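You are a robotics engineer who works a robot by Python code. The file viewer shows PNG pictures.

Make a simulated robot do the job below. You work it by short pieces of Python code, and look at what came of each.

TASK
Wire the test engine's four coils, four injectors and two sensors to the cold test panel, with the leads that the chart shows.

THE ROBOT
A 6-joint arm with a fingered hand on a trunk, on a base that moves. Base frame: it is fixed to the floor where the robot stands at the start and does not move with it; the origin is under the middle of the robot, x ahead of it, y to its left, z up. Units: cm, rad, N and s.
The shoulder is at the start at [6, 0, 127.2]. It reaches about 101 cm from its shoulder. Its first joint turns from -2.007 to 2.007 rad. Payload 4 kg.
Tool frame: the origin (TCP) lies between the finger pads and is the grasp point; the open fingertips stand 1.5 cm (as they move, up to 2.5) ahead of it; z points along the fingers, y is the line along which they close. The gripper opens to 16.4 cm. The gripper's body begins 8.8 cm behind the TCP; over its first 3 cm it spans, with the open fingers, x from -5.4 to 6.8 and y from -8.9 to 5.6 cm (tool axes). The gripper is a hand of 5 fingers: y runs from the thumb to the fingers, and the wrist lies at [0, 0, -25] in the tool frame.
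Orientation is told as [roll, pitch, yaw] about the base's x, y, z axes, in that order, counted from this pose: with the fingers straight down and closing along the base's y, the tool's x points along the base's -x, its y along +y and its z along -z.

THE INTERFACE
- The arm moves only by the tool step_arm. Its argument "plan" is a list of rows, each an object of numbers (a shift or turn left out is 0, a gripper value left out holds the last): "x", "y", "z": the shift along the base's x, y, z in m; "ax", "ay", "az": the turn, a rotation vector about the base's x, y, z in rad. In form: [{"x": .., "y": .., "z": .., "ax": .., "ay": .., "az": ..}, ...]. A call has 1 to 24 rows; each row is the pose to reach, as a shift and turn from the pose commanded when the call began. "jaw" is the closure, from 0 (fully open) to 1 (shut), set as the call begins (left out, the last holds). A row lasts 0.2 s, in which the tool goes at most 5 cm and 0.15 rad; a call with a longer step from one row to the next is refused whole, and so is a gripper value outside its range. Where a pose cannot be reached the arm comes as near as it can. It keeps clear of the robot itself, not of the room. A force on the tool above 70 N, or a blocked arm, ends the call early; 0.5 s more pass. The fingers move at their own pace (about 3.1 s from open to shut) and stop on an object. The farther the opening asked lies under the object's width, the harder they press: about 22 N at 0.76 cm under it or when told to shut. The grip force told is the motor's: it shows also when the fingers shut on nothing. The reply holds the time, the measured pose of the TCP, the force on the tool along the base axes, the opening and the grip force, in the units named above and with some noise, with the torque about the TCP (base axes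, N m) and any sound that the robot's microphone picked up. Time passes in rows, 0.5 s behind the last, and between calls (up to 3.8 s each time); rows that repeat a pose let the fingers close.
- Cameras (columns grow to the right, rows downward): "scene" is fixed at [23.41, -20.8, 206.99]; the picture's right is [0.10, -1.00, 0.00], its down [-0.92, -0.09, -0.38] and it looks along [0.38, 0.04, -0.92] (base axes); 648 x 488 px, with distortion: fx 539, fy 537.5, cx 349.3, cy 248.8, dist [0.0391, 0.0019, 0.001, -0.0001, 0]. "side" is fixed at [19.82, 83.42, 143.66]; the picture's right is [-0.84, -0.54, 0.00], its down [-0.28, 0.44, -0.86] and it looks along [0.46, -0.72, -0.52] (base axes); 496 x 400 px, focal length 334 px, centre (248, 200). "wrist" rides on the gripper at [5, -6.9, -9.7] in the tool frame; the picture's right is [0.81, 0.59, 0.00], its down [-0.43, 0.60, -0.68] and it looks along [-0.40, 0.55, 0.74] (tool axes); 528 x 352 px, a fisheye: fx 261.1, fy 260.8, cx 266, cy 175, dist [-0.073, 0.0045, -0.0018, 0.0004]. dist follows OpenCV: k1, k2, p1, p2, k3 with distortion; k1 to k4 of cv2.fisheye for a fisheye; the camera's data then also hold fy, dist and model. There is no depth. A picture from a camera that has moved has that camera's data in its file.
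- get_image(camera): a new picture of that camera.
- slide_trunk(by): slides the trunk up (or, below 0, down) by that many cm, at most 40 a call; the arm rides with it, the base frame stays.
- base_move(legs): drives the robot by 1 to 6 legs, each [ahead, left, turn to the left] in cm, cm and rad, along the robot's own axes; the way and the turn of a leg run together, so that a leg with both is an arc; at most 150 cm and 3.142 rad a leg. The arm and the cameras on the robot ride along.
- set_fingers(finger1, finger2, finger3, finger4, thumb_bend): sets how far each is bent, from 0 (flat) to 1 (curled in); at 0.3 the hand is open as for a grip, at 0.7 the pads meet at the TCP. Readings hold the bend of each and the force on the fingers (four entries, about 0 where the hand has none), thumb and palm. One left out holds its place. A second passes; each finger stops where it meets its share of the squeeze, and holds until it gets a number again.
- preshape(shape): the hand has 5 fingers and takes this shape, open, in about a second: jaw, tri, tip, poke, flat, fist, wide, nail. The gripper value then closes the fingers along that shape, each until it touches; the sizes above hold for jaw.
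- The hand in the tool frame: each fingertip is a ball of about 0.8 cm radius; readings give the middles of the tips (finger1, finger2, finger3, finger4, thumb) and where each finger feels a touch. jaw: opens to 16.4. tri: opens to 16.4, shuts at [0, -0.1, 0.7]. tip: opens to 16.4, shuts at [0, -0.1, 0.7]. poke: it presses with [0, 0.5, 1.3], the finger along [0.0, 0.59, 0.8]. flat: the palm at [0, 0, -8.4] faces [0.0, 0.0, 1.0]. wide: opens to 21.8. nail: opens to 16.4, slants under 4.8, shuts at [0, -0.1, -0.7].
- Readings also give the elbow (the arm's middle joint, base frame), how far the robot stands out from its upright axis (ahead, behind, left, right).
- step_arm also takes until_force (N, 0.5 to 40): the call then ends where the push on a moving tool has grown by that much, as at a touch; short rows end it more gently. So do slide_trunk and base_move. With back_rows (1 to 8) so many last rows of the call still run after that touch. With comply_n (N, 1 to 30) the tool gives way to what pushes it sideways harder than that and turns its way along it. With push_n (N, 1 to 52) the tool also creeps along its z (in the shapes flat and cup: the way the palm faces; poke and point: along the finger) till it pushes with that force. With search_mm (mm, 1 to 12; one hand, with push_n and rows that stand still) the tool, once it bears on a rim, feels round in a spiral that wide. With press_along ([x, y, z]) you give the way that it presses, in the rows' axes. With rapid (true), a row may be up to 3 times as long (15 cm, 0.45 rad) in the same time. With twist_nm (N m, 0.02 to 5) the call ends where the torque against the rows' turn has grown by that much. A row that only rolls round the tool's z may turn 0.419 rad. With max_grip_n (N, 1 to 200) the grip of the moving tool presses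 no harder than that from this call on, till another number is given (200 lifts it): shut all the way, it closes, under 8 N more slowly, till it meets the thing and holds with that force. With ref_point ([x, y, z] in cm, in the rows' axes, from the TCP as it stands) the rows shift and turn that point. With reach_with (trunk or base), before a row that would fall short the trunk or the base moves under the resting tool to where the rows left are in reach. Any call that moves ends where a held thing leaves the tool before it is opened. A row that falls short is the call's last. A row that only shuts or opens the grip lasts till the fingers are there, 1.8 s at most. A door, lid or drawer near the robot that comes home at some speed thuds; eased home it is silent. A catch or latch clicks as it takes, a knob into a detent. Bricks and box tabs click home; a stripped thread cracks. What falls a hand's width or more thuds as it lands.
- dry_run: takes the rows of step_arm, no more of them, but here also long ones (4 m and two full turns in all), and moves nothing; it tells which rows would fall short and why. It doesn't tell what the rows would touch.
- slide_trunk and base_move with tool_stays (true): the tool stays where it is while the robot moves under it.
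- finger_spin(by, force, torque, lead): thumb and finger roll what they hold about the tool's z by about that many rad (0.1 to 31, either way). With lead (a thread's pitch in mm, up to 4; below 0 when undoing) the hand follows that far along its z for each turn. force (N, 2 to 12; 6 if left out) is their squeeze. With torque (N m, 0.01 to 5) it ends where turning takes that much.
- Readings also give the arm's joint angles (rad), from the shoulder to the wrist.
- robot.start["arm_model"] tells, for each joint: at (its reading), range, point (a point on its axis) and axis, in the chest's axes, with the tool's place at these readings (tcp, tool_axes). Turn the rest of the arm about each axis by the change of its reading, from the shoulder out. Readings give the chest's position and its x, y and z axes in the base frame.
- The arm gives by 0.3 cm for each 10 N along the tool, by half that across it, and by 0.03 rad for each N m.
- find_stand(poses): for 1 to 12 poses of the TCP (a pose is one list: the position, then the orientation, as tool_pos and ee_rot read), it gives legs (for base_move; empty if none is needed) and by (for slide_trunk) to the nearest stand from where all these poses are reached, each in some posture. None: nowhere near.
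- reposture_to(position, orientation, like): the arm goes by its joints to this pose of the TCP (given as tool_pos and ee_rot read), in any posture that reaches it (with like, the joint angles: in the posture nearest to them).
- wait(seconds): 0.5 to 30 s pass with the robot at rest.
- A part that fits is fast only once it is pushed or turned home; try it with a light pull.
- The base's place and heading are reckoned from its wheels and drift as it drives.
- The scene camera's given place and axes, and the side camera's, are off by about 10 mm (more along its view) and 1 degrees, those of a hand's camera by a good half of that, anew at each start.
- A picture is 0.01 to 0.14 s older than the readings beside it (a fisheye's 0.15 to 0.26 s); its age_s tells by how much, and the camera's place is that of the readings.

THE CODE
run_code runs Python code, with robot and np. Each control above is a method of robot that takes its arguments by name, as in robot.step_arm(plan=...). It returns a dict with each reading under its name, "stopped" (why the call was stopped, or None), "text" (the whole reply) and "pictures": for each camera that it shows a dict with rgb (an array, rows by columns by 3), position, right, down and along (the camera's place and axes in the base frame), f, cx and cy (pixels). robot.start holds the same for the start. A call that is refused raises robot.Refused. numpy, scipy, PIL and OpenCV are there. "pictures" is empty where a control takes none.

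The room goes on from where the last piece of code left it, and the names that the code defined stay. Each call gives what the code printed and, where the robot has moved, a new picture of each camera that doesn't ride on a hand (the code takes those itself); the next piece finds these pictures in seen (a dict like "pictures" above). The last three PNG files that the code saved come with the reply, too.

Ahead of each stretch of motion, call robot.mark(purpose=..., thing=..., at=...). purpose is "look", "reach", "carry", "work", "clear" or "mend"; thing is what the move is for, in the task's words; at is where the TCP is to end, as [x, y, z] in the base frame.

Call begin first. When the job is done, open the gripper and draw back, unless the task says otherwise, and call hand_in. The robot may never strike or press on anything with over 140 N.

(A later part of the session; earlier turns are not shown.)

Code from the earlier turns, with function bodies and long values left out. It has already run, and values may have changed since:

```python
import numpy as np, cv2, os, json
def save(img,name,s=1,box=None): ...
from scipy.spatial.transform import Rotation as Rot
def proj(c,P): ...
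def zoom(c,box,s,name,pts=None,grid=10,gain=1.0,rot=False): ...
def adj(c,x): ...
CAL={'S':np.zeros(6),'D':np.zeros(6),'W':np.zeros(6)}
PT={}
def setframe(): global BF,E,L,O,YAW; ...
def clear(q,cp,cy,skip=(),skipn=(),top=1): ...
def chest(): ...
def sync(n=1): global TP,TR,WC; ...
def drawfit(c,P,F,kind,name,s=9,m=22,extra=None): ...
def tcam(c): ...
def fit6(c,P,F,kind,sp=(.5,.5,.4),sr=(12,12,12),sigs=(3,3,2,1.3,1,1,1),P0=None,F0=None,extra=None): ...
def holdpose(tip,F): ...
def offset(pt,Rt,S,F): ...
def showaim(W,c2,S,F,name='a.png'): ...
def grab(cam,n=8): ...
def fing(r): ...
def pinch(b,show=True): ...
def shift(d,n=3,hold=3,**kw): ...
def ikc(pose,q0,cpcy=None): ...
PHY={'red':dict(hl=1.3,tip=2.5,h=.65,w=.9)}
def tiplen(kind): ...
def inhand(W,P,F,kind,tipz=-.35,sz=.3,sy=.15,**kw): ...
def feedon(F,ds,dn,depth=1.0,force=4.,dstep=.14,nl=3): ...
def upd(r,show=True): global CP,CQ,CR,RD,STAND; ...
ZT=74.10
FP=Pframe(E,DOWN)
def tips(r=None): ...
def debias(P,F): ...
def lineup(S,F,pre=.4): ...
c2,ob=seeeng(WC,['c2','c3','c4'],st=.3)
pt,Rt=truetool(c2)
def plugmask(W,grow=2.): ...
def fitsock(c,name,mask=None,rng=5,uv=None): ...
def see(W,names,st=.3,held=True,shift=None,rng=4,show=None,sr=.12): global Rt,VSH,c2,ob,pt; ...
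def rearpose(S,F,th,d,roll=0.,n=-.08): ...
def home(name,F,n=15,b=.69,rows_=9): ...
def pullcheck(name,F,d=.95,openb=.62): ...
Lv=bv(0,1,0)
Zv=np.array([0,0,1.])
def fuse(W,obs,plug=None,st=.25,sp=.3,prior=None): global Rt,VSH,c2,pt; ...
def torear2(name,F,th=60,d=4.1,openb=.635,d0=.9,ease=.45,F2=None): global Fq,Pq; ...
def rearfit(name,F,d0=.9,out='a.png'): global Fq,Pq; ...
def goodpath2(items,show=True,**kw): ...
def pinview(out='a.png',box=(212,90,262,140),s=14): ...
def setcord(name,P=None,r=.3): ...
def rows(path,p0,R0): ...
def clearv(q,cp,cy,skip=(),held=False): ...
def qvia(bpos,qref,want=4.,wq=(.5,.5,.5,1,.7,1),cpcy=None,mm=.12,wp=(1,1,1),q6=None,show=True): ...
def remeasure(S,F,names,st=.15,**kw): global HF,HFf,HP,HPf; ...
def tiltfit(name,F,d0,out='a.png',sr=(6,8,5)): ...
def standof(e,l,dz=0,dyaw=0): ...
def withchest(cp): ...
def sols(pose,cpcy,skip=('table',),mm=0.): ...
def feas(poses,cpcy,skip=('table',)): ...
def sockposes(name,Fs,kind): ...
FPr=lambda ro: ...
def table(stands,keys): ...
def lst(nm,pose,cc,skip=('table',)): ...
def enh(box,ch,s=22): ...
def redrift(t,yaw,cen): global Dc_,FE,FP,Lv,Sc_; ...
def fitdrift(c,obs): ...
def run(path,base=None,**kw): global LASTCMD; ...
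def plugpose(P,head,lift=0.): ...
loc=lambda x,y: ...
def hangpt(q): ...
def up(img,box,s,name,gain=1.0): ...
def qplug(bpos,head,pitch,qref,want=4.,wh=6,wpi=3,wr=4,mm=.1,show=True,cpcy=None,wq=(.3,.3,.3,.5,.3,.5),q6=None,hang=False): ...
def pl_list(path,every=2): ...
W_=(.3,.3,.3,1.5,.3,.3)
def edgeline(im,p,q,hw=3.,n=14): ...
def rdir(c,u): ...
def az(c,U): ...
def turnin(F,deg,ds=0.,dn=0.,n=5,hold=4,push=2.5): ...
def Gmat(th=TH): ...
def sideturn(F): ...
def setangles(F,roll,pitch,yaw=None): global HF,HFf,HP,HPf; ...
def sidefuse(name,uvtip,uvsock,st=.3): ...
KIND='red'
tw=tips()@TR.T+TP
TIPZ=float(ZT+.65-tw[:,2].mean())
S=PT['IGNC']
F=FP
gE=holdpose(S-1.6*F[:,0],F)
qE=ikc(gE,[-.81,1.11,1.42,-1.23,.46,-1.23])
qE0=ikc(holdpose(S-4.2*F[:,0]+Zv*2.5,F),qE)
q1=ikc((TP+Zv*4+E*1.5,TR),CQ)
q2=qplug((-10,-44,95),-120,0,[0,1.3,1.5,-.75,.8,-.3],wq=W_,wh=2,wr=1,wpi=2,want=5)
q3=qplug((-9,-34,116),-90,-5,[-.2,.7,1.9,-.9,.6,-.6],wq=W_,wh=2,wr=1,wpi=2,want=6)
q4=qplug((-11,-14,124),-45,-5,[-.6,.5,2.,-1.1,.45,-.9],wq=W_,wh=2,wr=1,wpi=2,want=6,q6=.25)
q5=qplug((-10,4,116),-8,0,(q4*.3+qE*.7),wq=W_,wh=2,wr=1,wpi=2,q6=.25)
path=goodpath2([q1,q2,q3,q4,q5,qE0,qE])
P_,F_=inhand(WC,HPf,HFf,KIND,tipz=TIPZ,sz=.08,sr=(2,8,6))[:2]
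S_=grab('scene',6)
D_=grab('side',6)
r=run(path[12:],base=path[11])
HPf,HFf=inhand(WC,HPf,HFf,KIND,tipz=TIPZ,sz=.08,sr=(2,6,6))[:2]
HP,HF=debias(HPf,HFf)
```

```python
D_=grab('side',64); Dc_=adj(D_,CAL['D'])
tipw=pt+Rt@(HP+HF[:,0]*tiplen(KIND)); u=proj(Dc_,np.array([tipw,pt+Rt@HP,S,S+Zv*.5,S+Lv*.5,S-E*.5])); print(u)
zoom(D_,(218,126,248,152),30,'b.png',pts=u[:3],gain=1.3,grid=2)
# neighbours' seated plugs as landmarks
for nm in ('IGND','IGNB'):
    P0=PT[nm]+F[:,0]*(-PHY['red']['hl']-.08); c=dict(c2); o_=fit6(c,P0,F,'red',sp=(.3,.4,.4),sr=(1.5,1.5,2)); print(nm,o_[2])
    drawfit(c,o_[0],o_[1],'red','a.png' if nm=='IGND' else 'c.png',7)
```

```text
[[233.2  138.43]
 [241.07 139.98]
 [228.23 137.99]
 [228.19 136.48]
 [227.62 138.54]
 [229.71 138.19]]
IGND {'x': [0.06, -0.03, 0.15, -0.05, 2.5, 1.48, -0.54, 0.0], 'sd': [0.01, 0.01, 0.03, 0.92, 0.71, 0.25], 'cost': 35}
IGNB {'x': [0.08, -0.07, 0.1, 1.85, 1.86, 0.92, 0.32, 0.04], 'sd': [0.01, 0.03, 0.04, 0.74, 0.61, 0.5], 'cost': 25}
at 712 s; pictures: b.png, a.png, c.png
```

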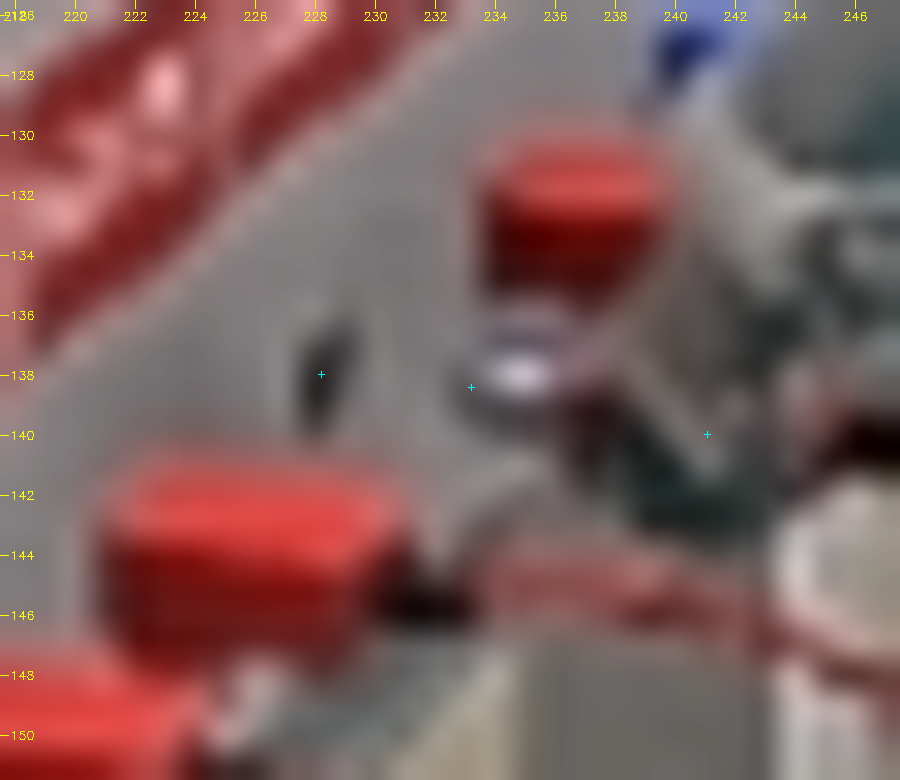

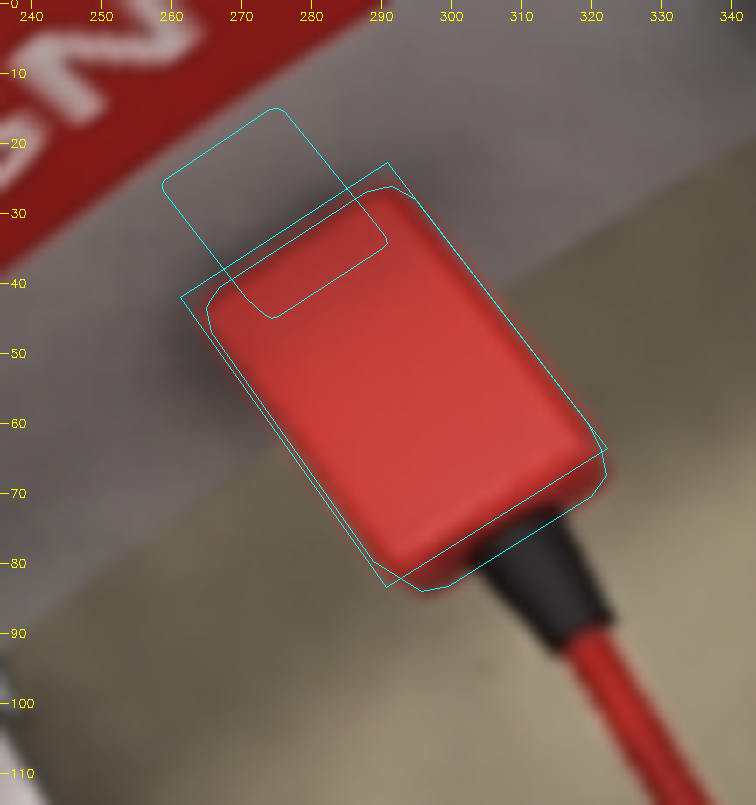

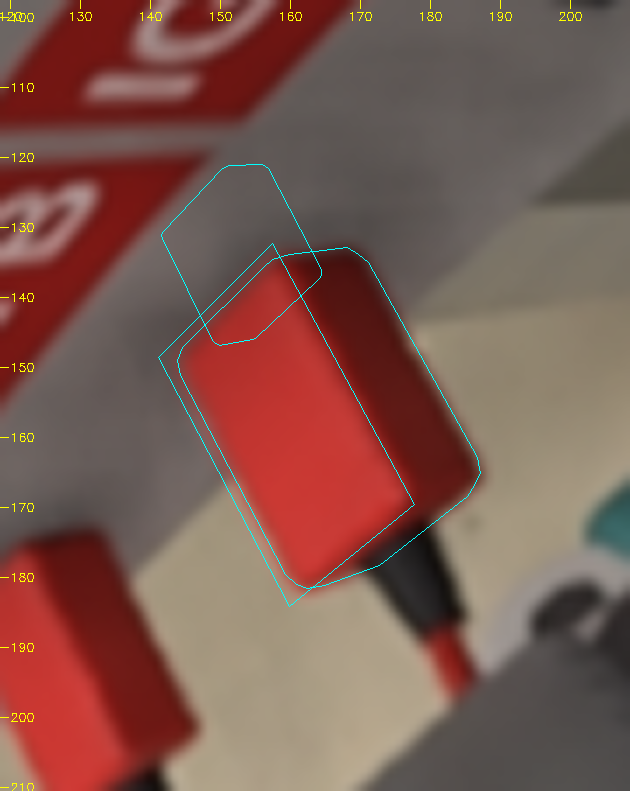

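```python
setangles(F,-1.3,2.5); o,a=offset(pt,Rt,S,F)
lineup(S,F,.45); sync(12); see(WC,['IGNC'],st=.1,rng=3); a0=np.degrees(Rot.from_matrix(F.T@Rt@HF).as_rotvec()); setangles(F,a0[0],a0[1]); o,a=offset(pt,Rt,S,F); showaim(WC,c2,S,F); sideturn(F)
D_=grab('side',48); Dc_=adj(D_,CAL['D'])
tipw=pt+Rt@(HP+HF[:,0]*tiplen(KIND)); u=proj(Dc_,np.array([tipw,pt+Rt@HP,S])); print(u); zoom(D_,(218,126,248,152),30,'b.png',pts=u[:3],gain=1.3,grid=2)
```

```text
in hand: shift [ 0.15 -0.04  0.45] roll,pitch,yaw [ 0.8  1.2 -1.7] sd [0.01, 0.03, 0.06, 0.05, 0.05, 0.36] cost 49 co [-0.54, -0.37] tips [[-0.27, 1.5, -0.24], [-0.26, -1.5, -0.22]]
tip from socket (along,side,down) [-1.48  0.49  0.05] angles [-1.3  2.5  1.6]
t=713.6 q [-0.81  1.08  1.46 -1.19  0.46 -1.26] stop:  ['touch: [[0.9, -0.22, 0.85], -, -, [-0.98, -0.25, 0.78], -]']
   err [ 0.15 -0.26  0.05] [ 0.06 -0.09  0.18] bench [ -4.34   8.07 106.16]
   bend 0.66 0.66 f1 [ 1.47 -0.25  1.15] f4 [-1.53 -0.2   1.09] forces [7.0, 0.0, 0.1, 6.9, 0.1, 0.1] F bench [ 0.8  0.2 -0.3]
   total view shift [ 0.25 -0.64 -0.08]
in hand: shift [ 0.15 -0.09  0.51] roll,pitch,yaw [ 0.8  1.2 -1. ] sd [0.02, 0.03, 0.06, 0.05, 0.05, 0.42] cost 44 co [-0.27, -0.47] tips [[-0.25, 1.56, -0.3], [-0.27, -1.45, -0.28]]
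tip from socket (along,side,down) [-0.37  0.26  0.01] angles [0.  0.1 0.6]
   turn about the axis by tips line / nominal grip / picture fit [-0.4 -0.8  0. ]
[[229.62 137.87]
 [237.47 139.01]
 [228.23 137.99]]
at 714 s; pictures: scene, side, a.png, b.png
```

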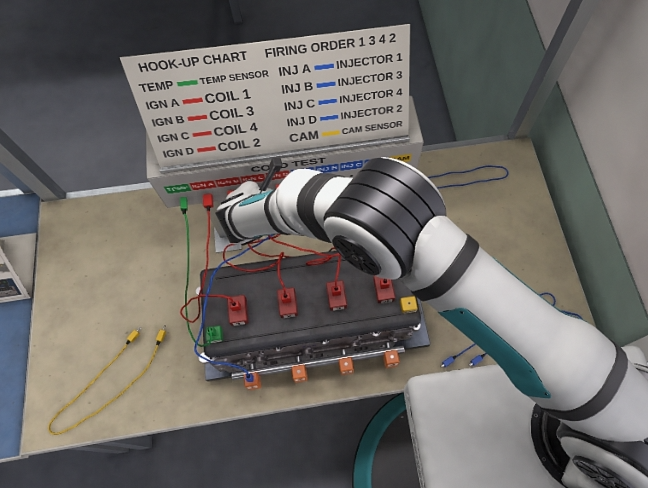

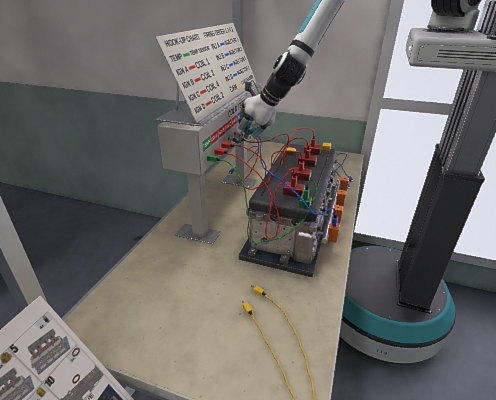

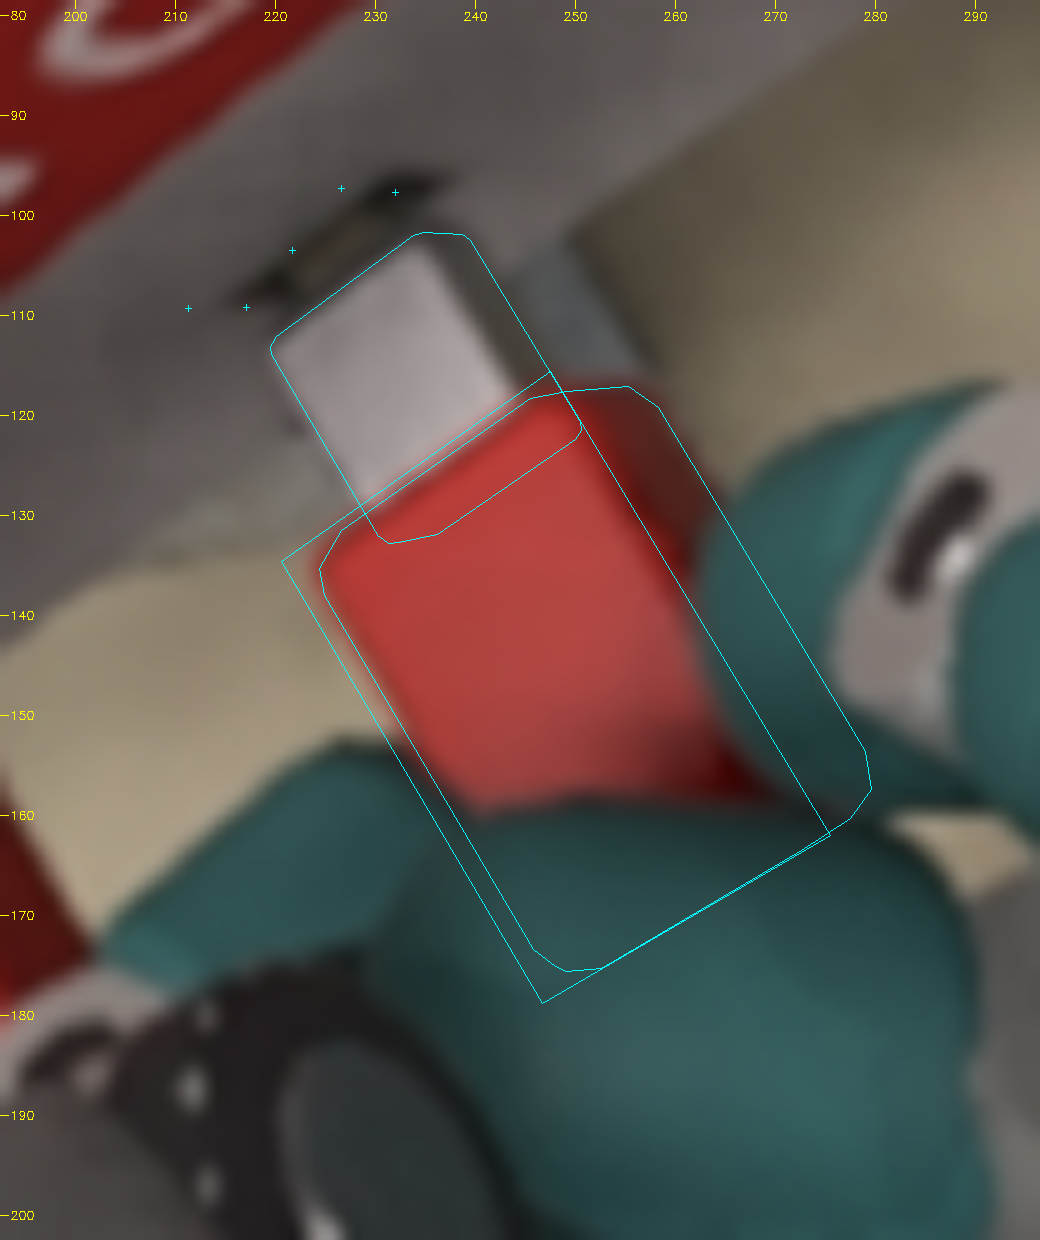

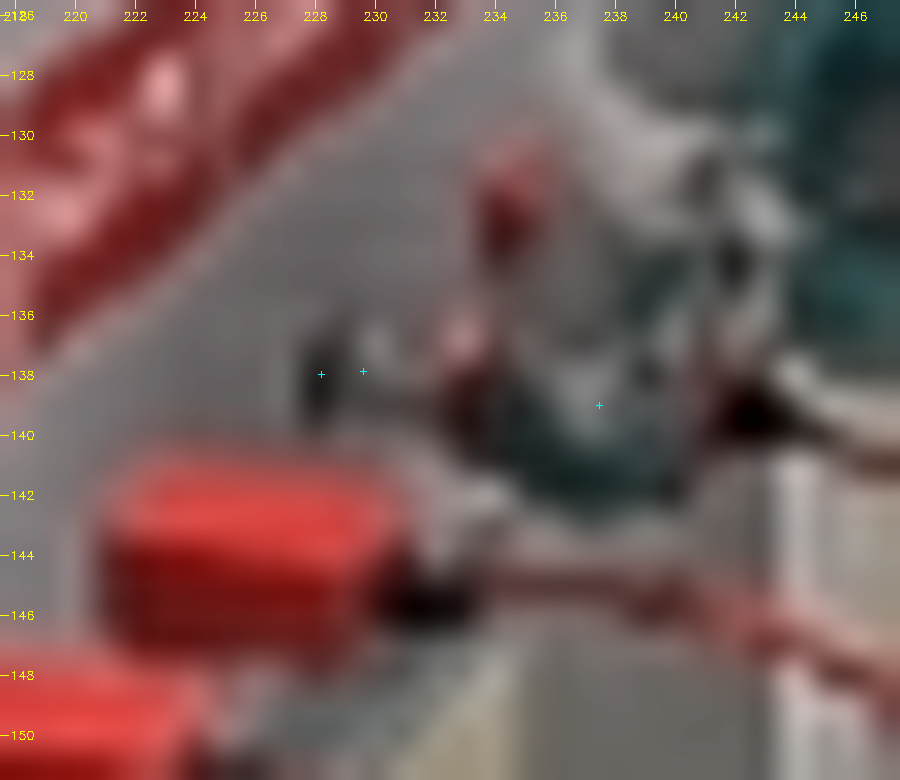

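```python
uv=fitsock(c2,'IGNC',plugmask(WC),1.,uv=(226.2,102.7)); print(uv)
uv=np.array([226.2,102.7]) if uv is None else uv
fuse(WC,{'IGNC':uv},st=.2); o,a=offset(pt,Rt,S,F)
for nm in ('IGND','IGNB'):
    P0=PT[nm]+F[:,0]*(-PHY['red']['hl']-.08); c=dict(c2); o_=fit6(c,P0,F,'red',sp=(.3,.4,.4),sr=(1.5,1.5,2)); print(nm,o_[2])
showaim(WC,c2,S,F); tipw=pt+Rt@(HP+HF[:,0]*tiplen(KIND)); print(proj(Dc_,np.array([tipw,pt+Rt@HP,S])))
```

```text
[226.05 102.44]
   fused view shift [ 0.32 -0.42  0.03] sd [0.06 0.07 0.18] res [-0.1  0. ]
tip from socket (along,side,down) [-0.29  0.05 -0.1 ] angles [0.  0.1 0.6]
IGND {'x': [-0.01, 0.02, 0.33, -0.16, -3.38, 1.38, -0.5, 0.0], 'sd': [0.01, 0.01, 0.04, 0.94, 0.74, 0.25], 'cost': 47}
IGNB {'x': [0.0, -0.07, 0.08, -1.57, -1.41, -1.23, 1.45, -0.02], 'sd': [0.01, 0.03, 0.04, 0.77, 0.54, 0.43], 'cost': 32}
[[229.14 137.75]
 [237.   138.88]
 [228.23 137.99]]
at 714 s; pictures: a.png
```

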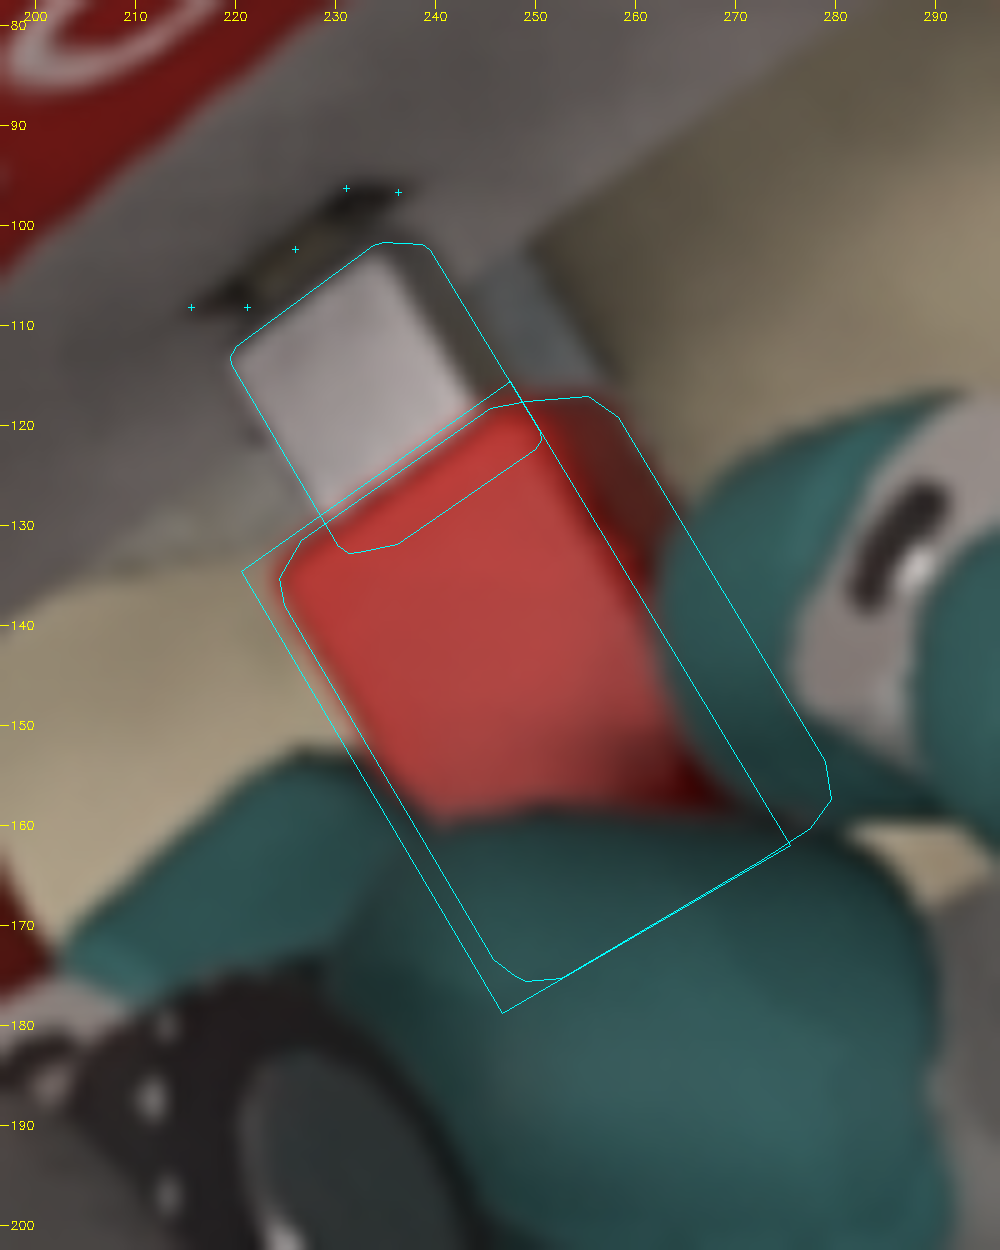

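```python
r=feedon(F,-.03,.06,1.3,4.5); sync(10); fuse(WC,{},st=.1)
a0=np.degrees(Rot.from_matrix(F.T@Rt@HF).as_rotvec()); setangles(F,a0[0],a0[1]); offset(pt,Rt,S,F); pinview('a.png',(200,75,290,165),10)
```

```text
t=715.7 q [-0.8   1.09  1.42 -1.15  0.47 -1.32] stop:  ['touch: [[0.9, -0.04, 0.77], -, -, [-1.06, -0.06, 0.79], -]']
   bend 0.67 0.66 f1 [ 1.45 -0.02  0.95] f4 [-1.47 -0.08  1.12] forces [7.4, 0.1, 0.0, 7.5, 0.1, 0.0] F bench [-4.  -0.3  1. ]
   moved [ 1.15 -0.18 -0.13]
   fused view shift [ 0.32 -0.42  0.03] sd [0.1 0.1 0.1] res []
in hand: shift [-0.11 -0.01  0.4 ] roll,pitch,yaw [ 0.8  1.2 -0.2] sd [0.02, 0.03, 0.07, 0.05, 0.05, 0.5] cost 52 co [-0.49, -0.59] tips [[-0.27, 1.46, -0.22], [-0.12, -1.46, -0.07]]
tip from socket (along,side,down) [ 0.6  -0.02 -0.34] angles [ 0.1 -0.1  1.4]
at 716 s; pictures: scene, side, a.png
```

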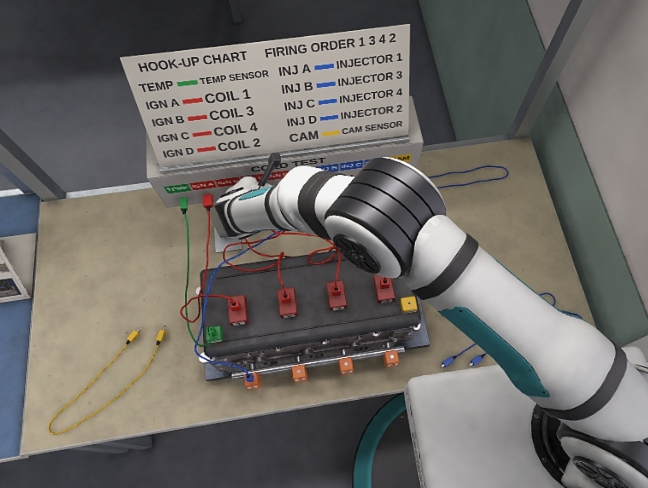

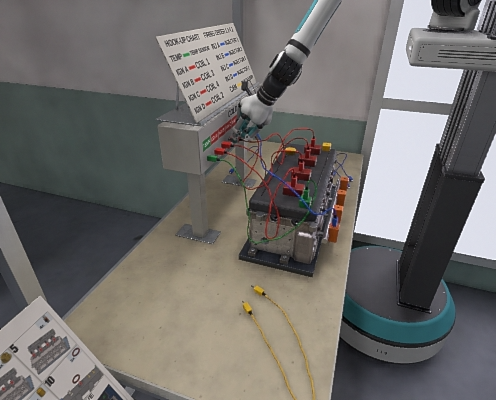

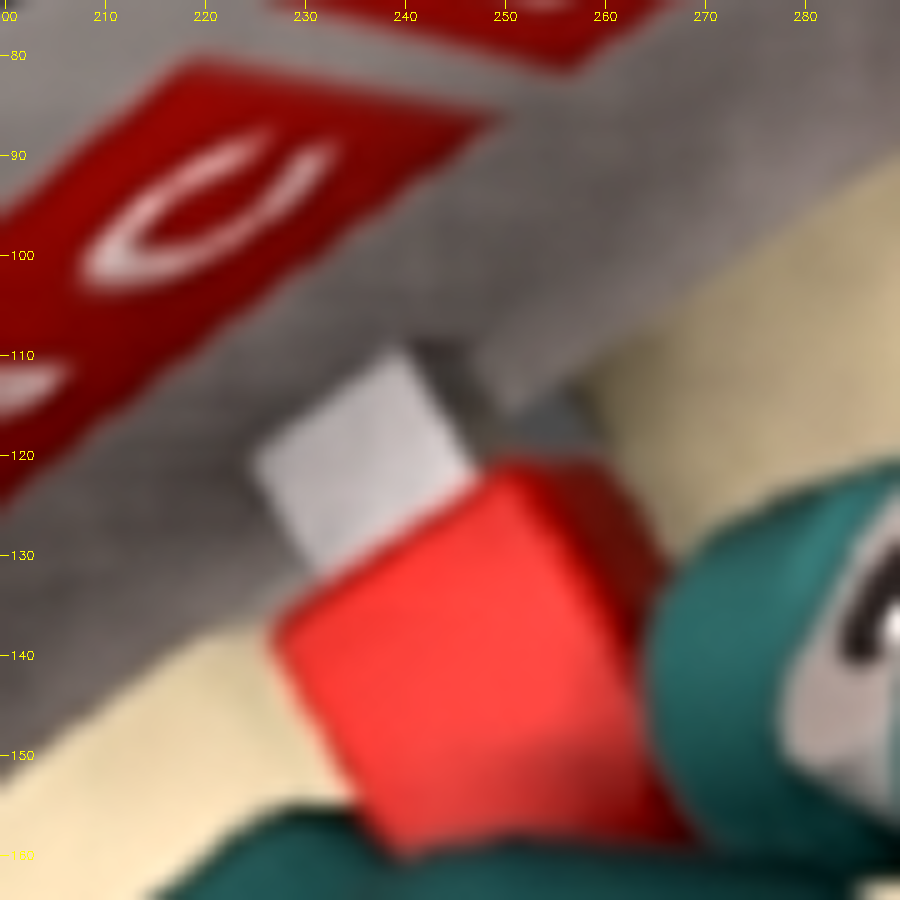

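```python
r=shift(F@[.8,.03,.16],4,2); sync(10); fuse(WC,{},st=.1); pinview('a.png',(200,75,290,165),10); print(clear(CQ,*chest(),top=4))
for th in (50,55):
    g=rearpose(S,F,th,4.1); q=ikc(g,CQ); print(th,q,clear(q,*chest(),top=3))
```

```text
t=717.1 q [-0.79  1.11  1.39 -1.13  0.47 -1.35] stop:  ['touch: [[0.84, 0.12, 0.61], -, -, [-1.17, -0.06, 0.71], -]']
   bend 0.69 0.67 f1 [1.16 0.12 0.92] f4 [-1.24  0.04  1.04] forces [5.2, 0.0, 0.1, 5.5, 0.1, 0.1] F bench [-2.8  0.7  0.5]
   bench [ -2.2    8.24 105.98]
   fused view shift [ 0.32 -0.42  0.03] sd [0.1 0.1 0.1] res []
[(0.4, 'panel', 'f4tip'), (0.6, 'PIGNB', 'f4tip'), (1.6, 'ch1', 'cam'), (1.8, 'PIGND', 'f1dip')]
50 [-0.87  1.13  1.57 -1.87  0.65 -0.56] [(0.3, 'blue1~19', 'f2pip'), (0.5, 'blue1~18', 'f2pip'), (0.7, 'PIGNB', 'f4dip')]
55 [-0.89  1.16  1.57 -1.95  0.75 -0.46] [(0.1, 'blue1~18', 'f2pp'), (0.3, 'blue1~17', 'f2pp'), (0.3, 'blue1~19', 'f2pip')]
at 717 s; pictures: scene, side, a.png
```

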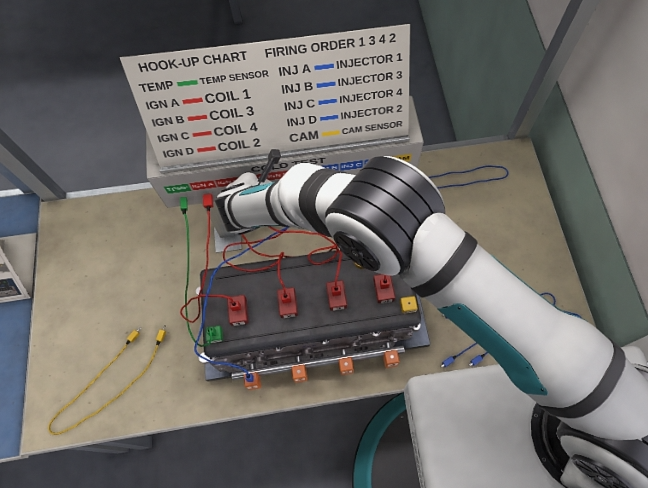

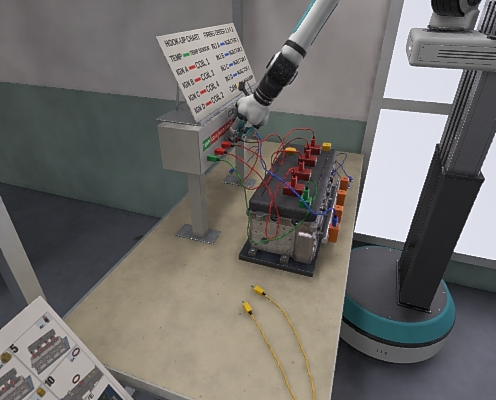

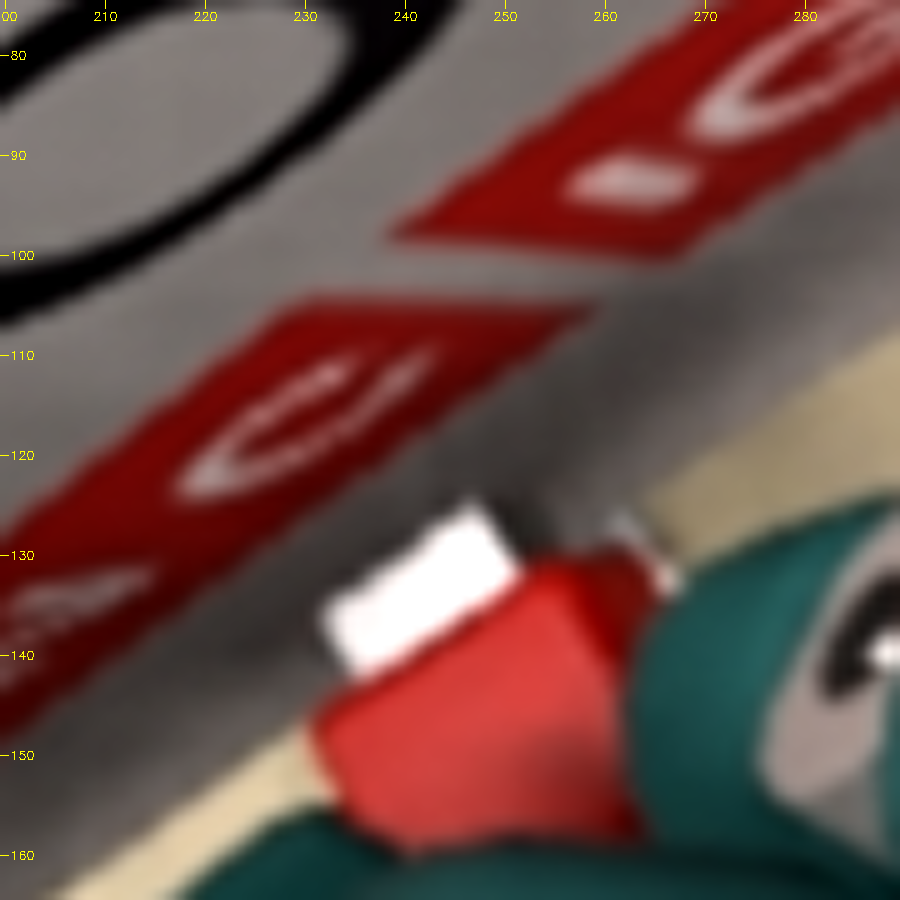

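```python
torear2('IGNC',F,th=52,d=4.1,openb=.64,d0=.8,ease=0); v=rearfit('IGNC',F,.8)
```

```text
t=718.5 q [-0.79  1.11  1.39 -1.13  0.47 -1.35] stop:  
   bend 0.64 0.64 f1 [ 1.91 -0.62  1.03] f4 [-1.92 -0.56  0.99] forces [0.0, 0.1, 0.0, 0.0, 0.0, 0.0] F bench [-0.5  0.2 -0.2]
   fused view shift [ 0.32 -0.42  0.03] sd [0.1 0.1 0.1] res []
rows 3 margin 0.72 dq 0.39 q end [-0.89  1.15  1.57 -1.89  0.69 -0.52] min clear [(0.2, 'blue1~18', 'f2pip', 2), (0.5, 'PIGNB', 'f4dip', 1)] end (0.2, 'blue1~18', 'f2pip', 2)
t=719.6 q [-0.9   1.14  1.57 -1.89  0.69 -0.52] stop:  
   err [-0.07 -0.07 -0.08] [-0.08  0.07 -0.03] bench [ -5.54   8.08 105.24]
   bend 0.64 0.64 f1 [ 1.91 -0.62  1.03] f4 [-1.87 -0.68  0.89] forces [0.0, 0.0, 0.0, 0.1, 0.0, 0.0] F bench [0.7 0.7 0.7]
   fused view shift [ 0.32 -0.42  0.03] sd [0.1 0.1 0.1] res []
   plug from nominal [ 0.15 -0.11 -0.03] angles [-1.75, 0.67, -0.11] cost 25 closed tips from the plug's back [-1.26  0.16  0.11]
at 720 s; pictures: scene, side, a.png
```

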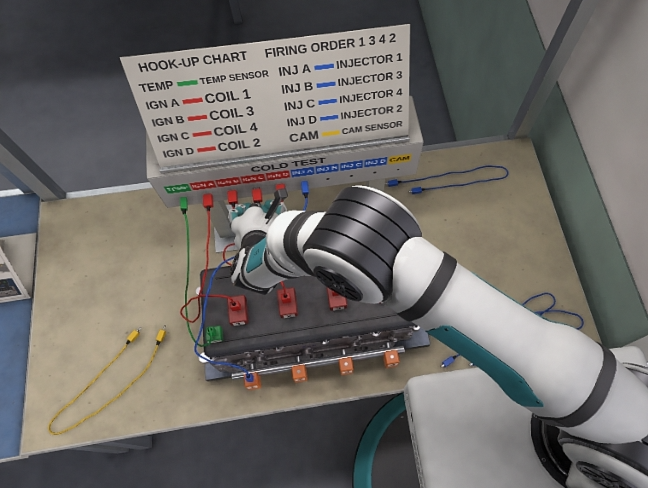

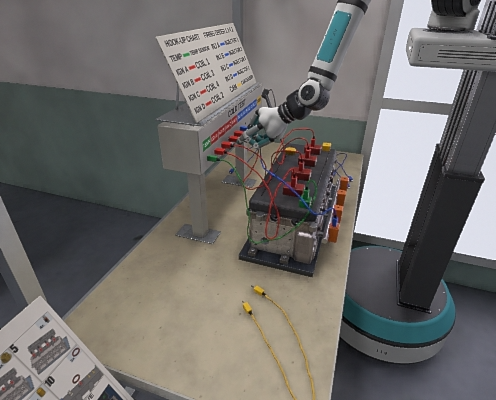

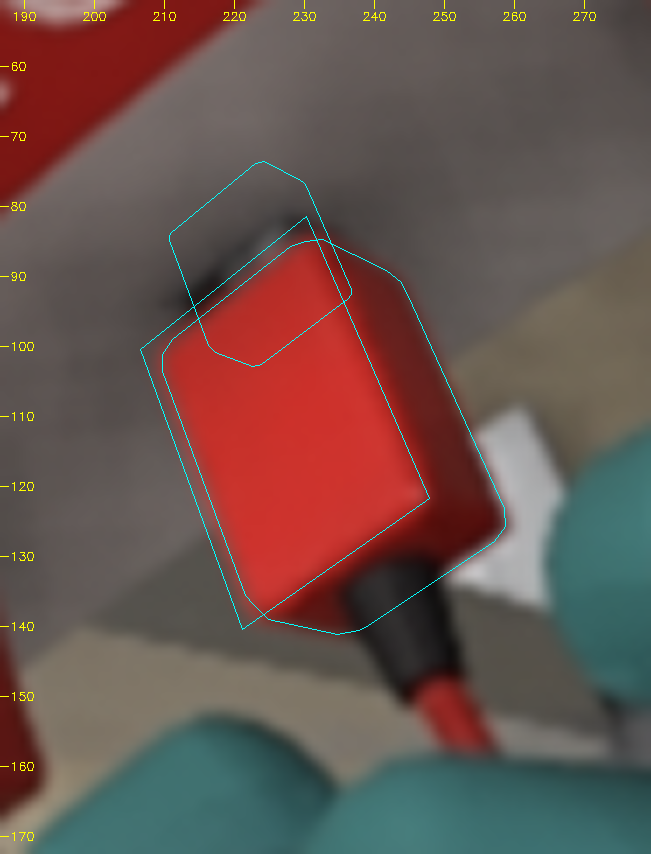

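```python
shift(F@[.3,-.17,-.18],n=1,hold=0)
ok=home('IGNC',F,n=18,b=.695,rows_=10); print(ok); sync(8); zoom(WC,(190,60,290,180),7,'a.png',gain=1.2)
if ok:
    Wp=pullcheck('IGNC',F,d=1.1,openb=.645); zoom(WC,(190,60,290,180),6,'b.png',gain=1.2)
```

```text
t=720.8 q [-0.9   1.14  1.56 -1.87  0.69 -0.54] stop:  
   bend 0.64 0.64 f1 [ 1.91 -0.62  1.03] f4 [-1.87 -0.68  0.89] forces [0.1, 0.1, 0.0, 0.0, 0.0, 0.0] F bench [-1.   0.4  0.6]
   bench [ -5.12   8.44 105.47]
t=721.7 q [-0.9   1.14  1.56 -1.87  0.69 -0.54] stop:  
   bend 0.68 0.69 f1 [ 1.04 -0.3   1.04] f4 [-1.04 -0.32  1.09] forces [0.2, 0.1, 0.0, 0.0, 0.0, 0.0] F bench [-0.1 -0.2  0. ]
t=724.1 q [-0.87  1.16  1.52 -1.86  0.67 -0.58] stop:  ['touch: [[0.5, -0.31, 1.38], -, -, [-0.48, -0.38, 1.37], -]', 'heard: snap']
   bend 0.7 0.7 f1 [ 1.04 -0.15  0.93] f4 [-0.89 -0.1   0.86] forces [12.6, 0.0, 0.0, 9.8, 0.0, 0.0] F bench [-12.1  -0.2   1. ]
   end force [-17.7   0.   -3.1]
True
t=725.8 q [-0.88  1.15  1.54 -1.87  0.68 -0.56] stop: stopped in row 5: the held thing left the tool; the commanded pose is now t ['touch: [[0.5, -0.54, 1.31], -, -, [-0.31, -0.22, 0.92], -]']
   bend 0.68 0.68 f1 [ 0.94 -0.46  1.06] f4 [-1.03 -0.31  1.  ] forces [5.0, 0.0, 0.0, 0.5, 0.0, 0.0] F bench [-2.8  0.2  0.4]
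   bench [ -4.53   8.35 105.5 ]
   pull -2.8 N
t=727.1 q [-0.88  1.15  1.54 -1.87  0.68 -0.56] stop:  
   bend 0.61 0.64 f1 [ 2.35 -0.86  1.29] f4 [-1.84 -0.65  0.93] forces [0.0, 0.0, 0.0, 0.1, 0.1, 0.0] F bench [-2.3 -0.3 -0.5]
at 727 s; pictures: scene, side, a.png, b.png
```

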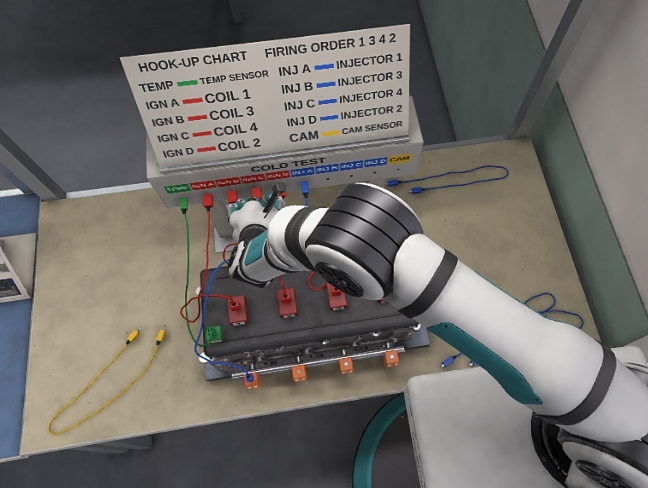

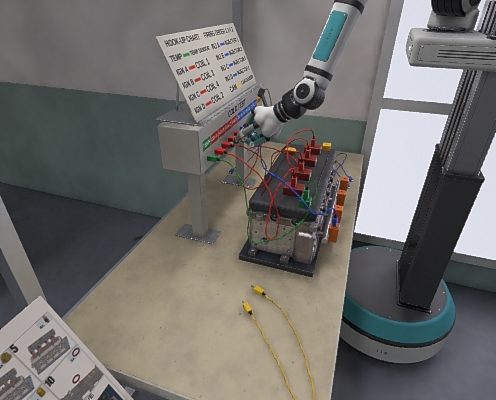

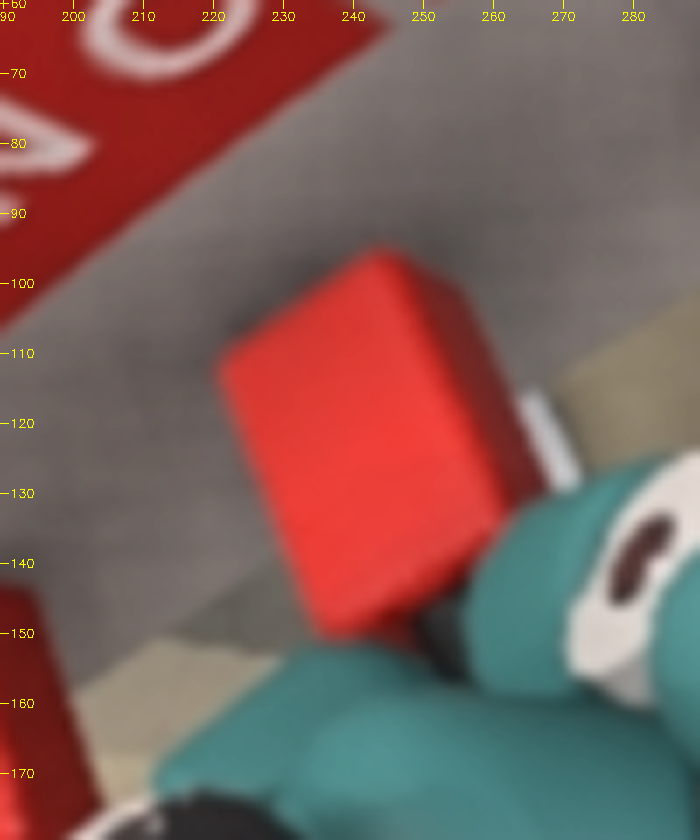

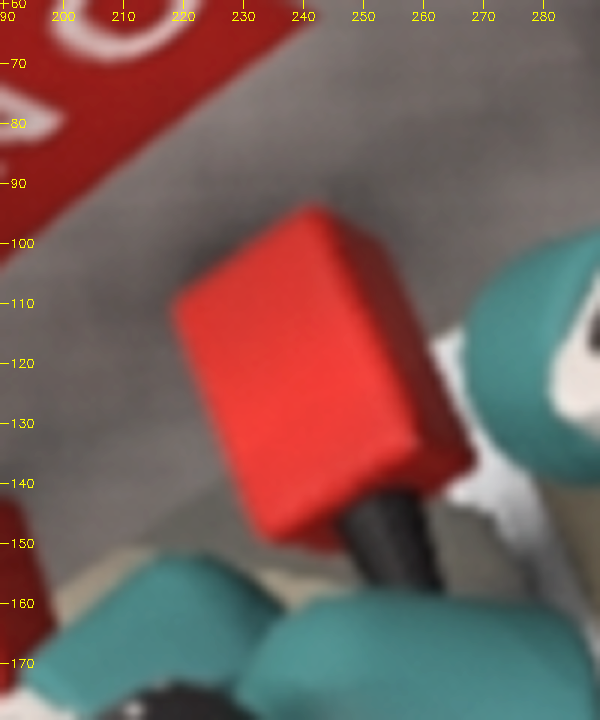

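```python
r=upd(robot.wait(seconds=.5)); fing(r); print(RD['bend'],RD['finger forces'],RD.get('mean force'))
sync(8); save(WC['rgb'],'a.png',2); D_=grab('side',24); Dc_=adj(D_,CAL['D']); zoom(D_,(205,95,325,195),8,'b.png',gain=1.3)
S_=grab('scene',24); Sc_=adj(S_,CAL['S']); zoom(S_,(190,170,330,310),7,'c.png',gain=1.2)
```

```text
t=727.6 q [-0.88  1.15  1.54 -1.87  0.68 -0.56] stop:  
   bend 0.64 0.64 f1 [ 2.02 -0.81  1.05] f4 [-1.86 -0.56  0.91] forces [0.0, 0.0, 0.0, 0.1, 0.0, 0.0] F bench [ 0.2 -0.   0.2]
[0.64, 0.86, 0.85, 0.64, 1.0] [0.0, 0.0, 0.0, 0.1, 0.0, 0.0] [0.16, 0.02, 0.21]
at 728 s; pictures: scene, side, a.png, b.png, c.png
```

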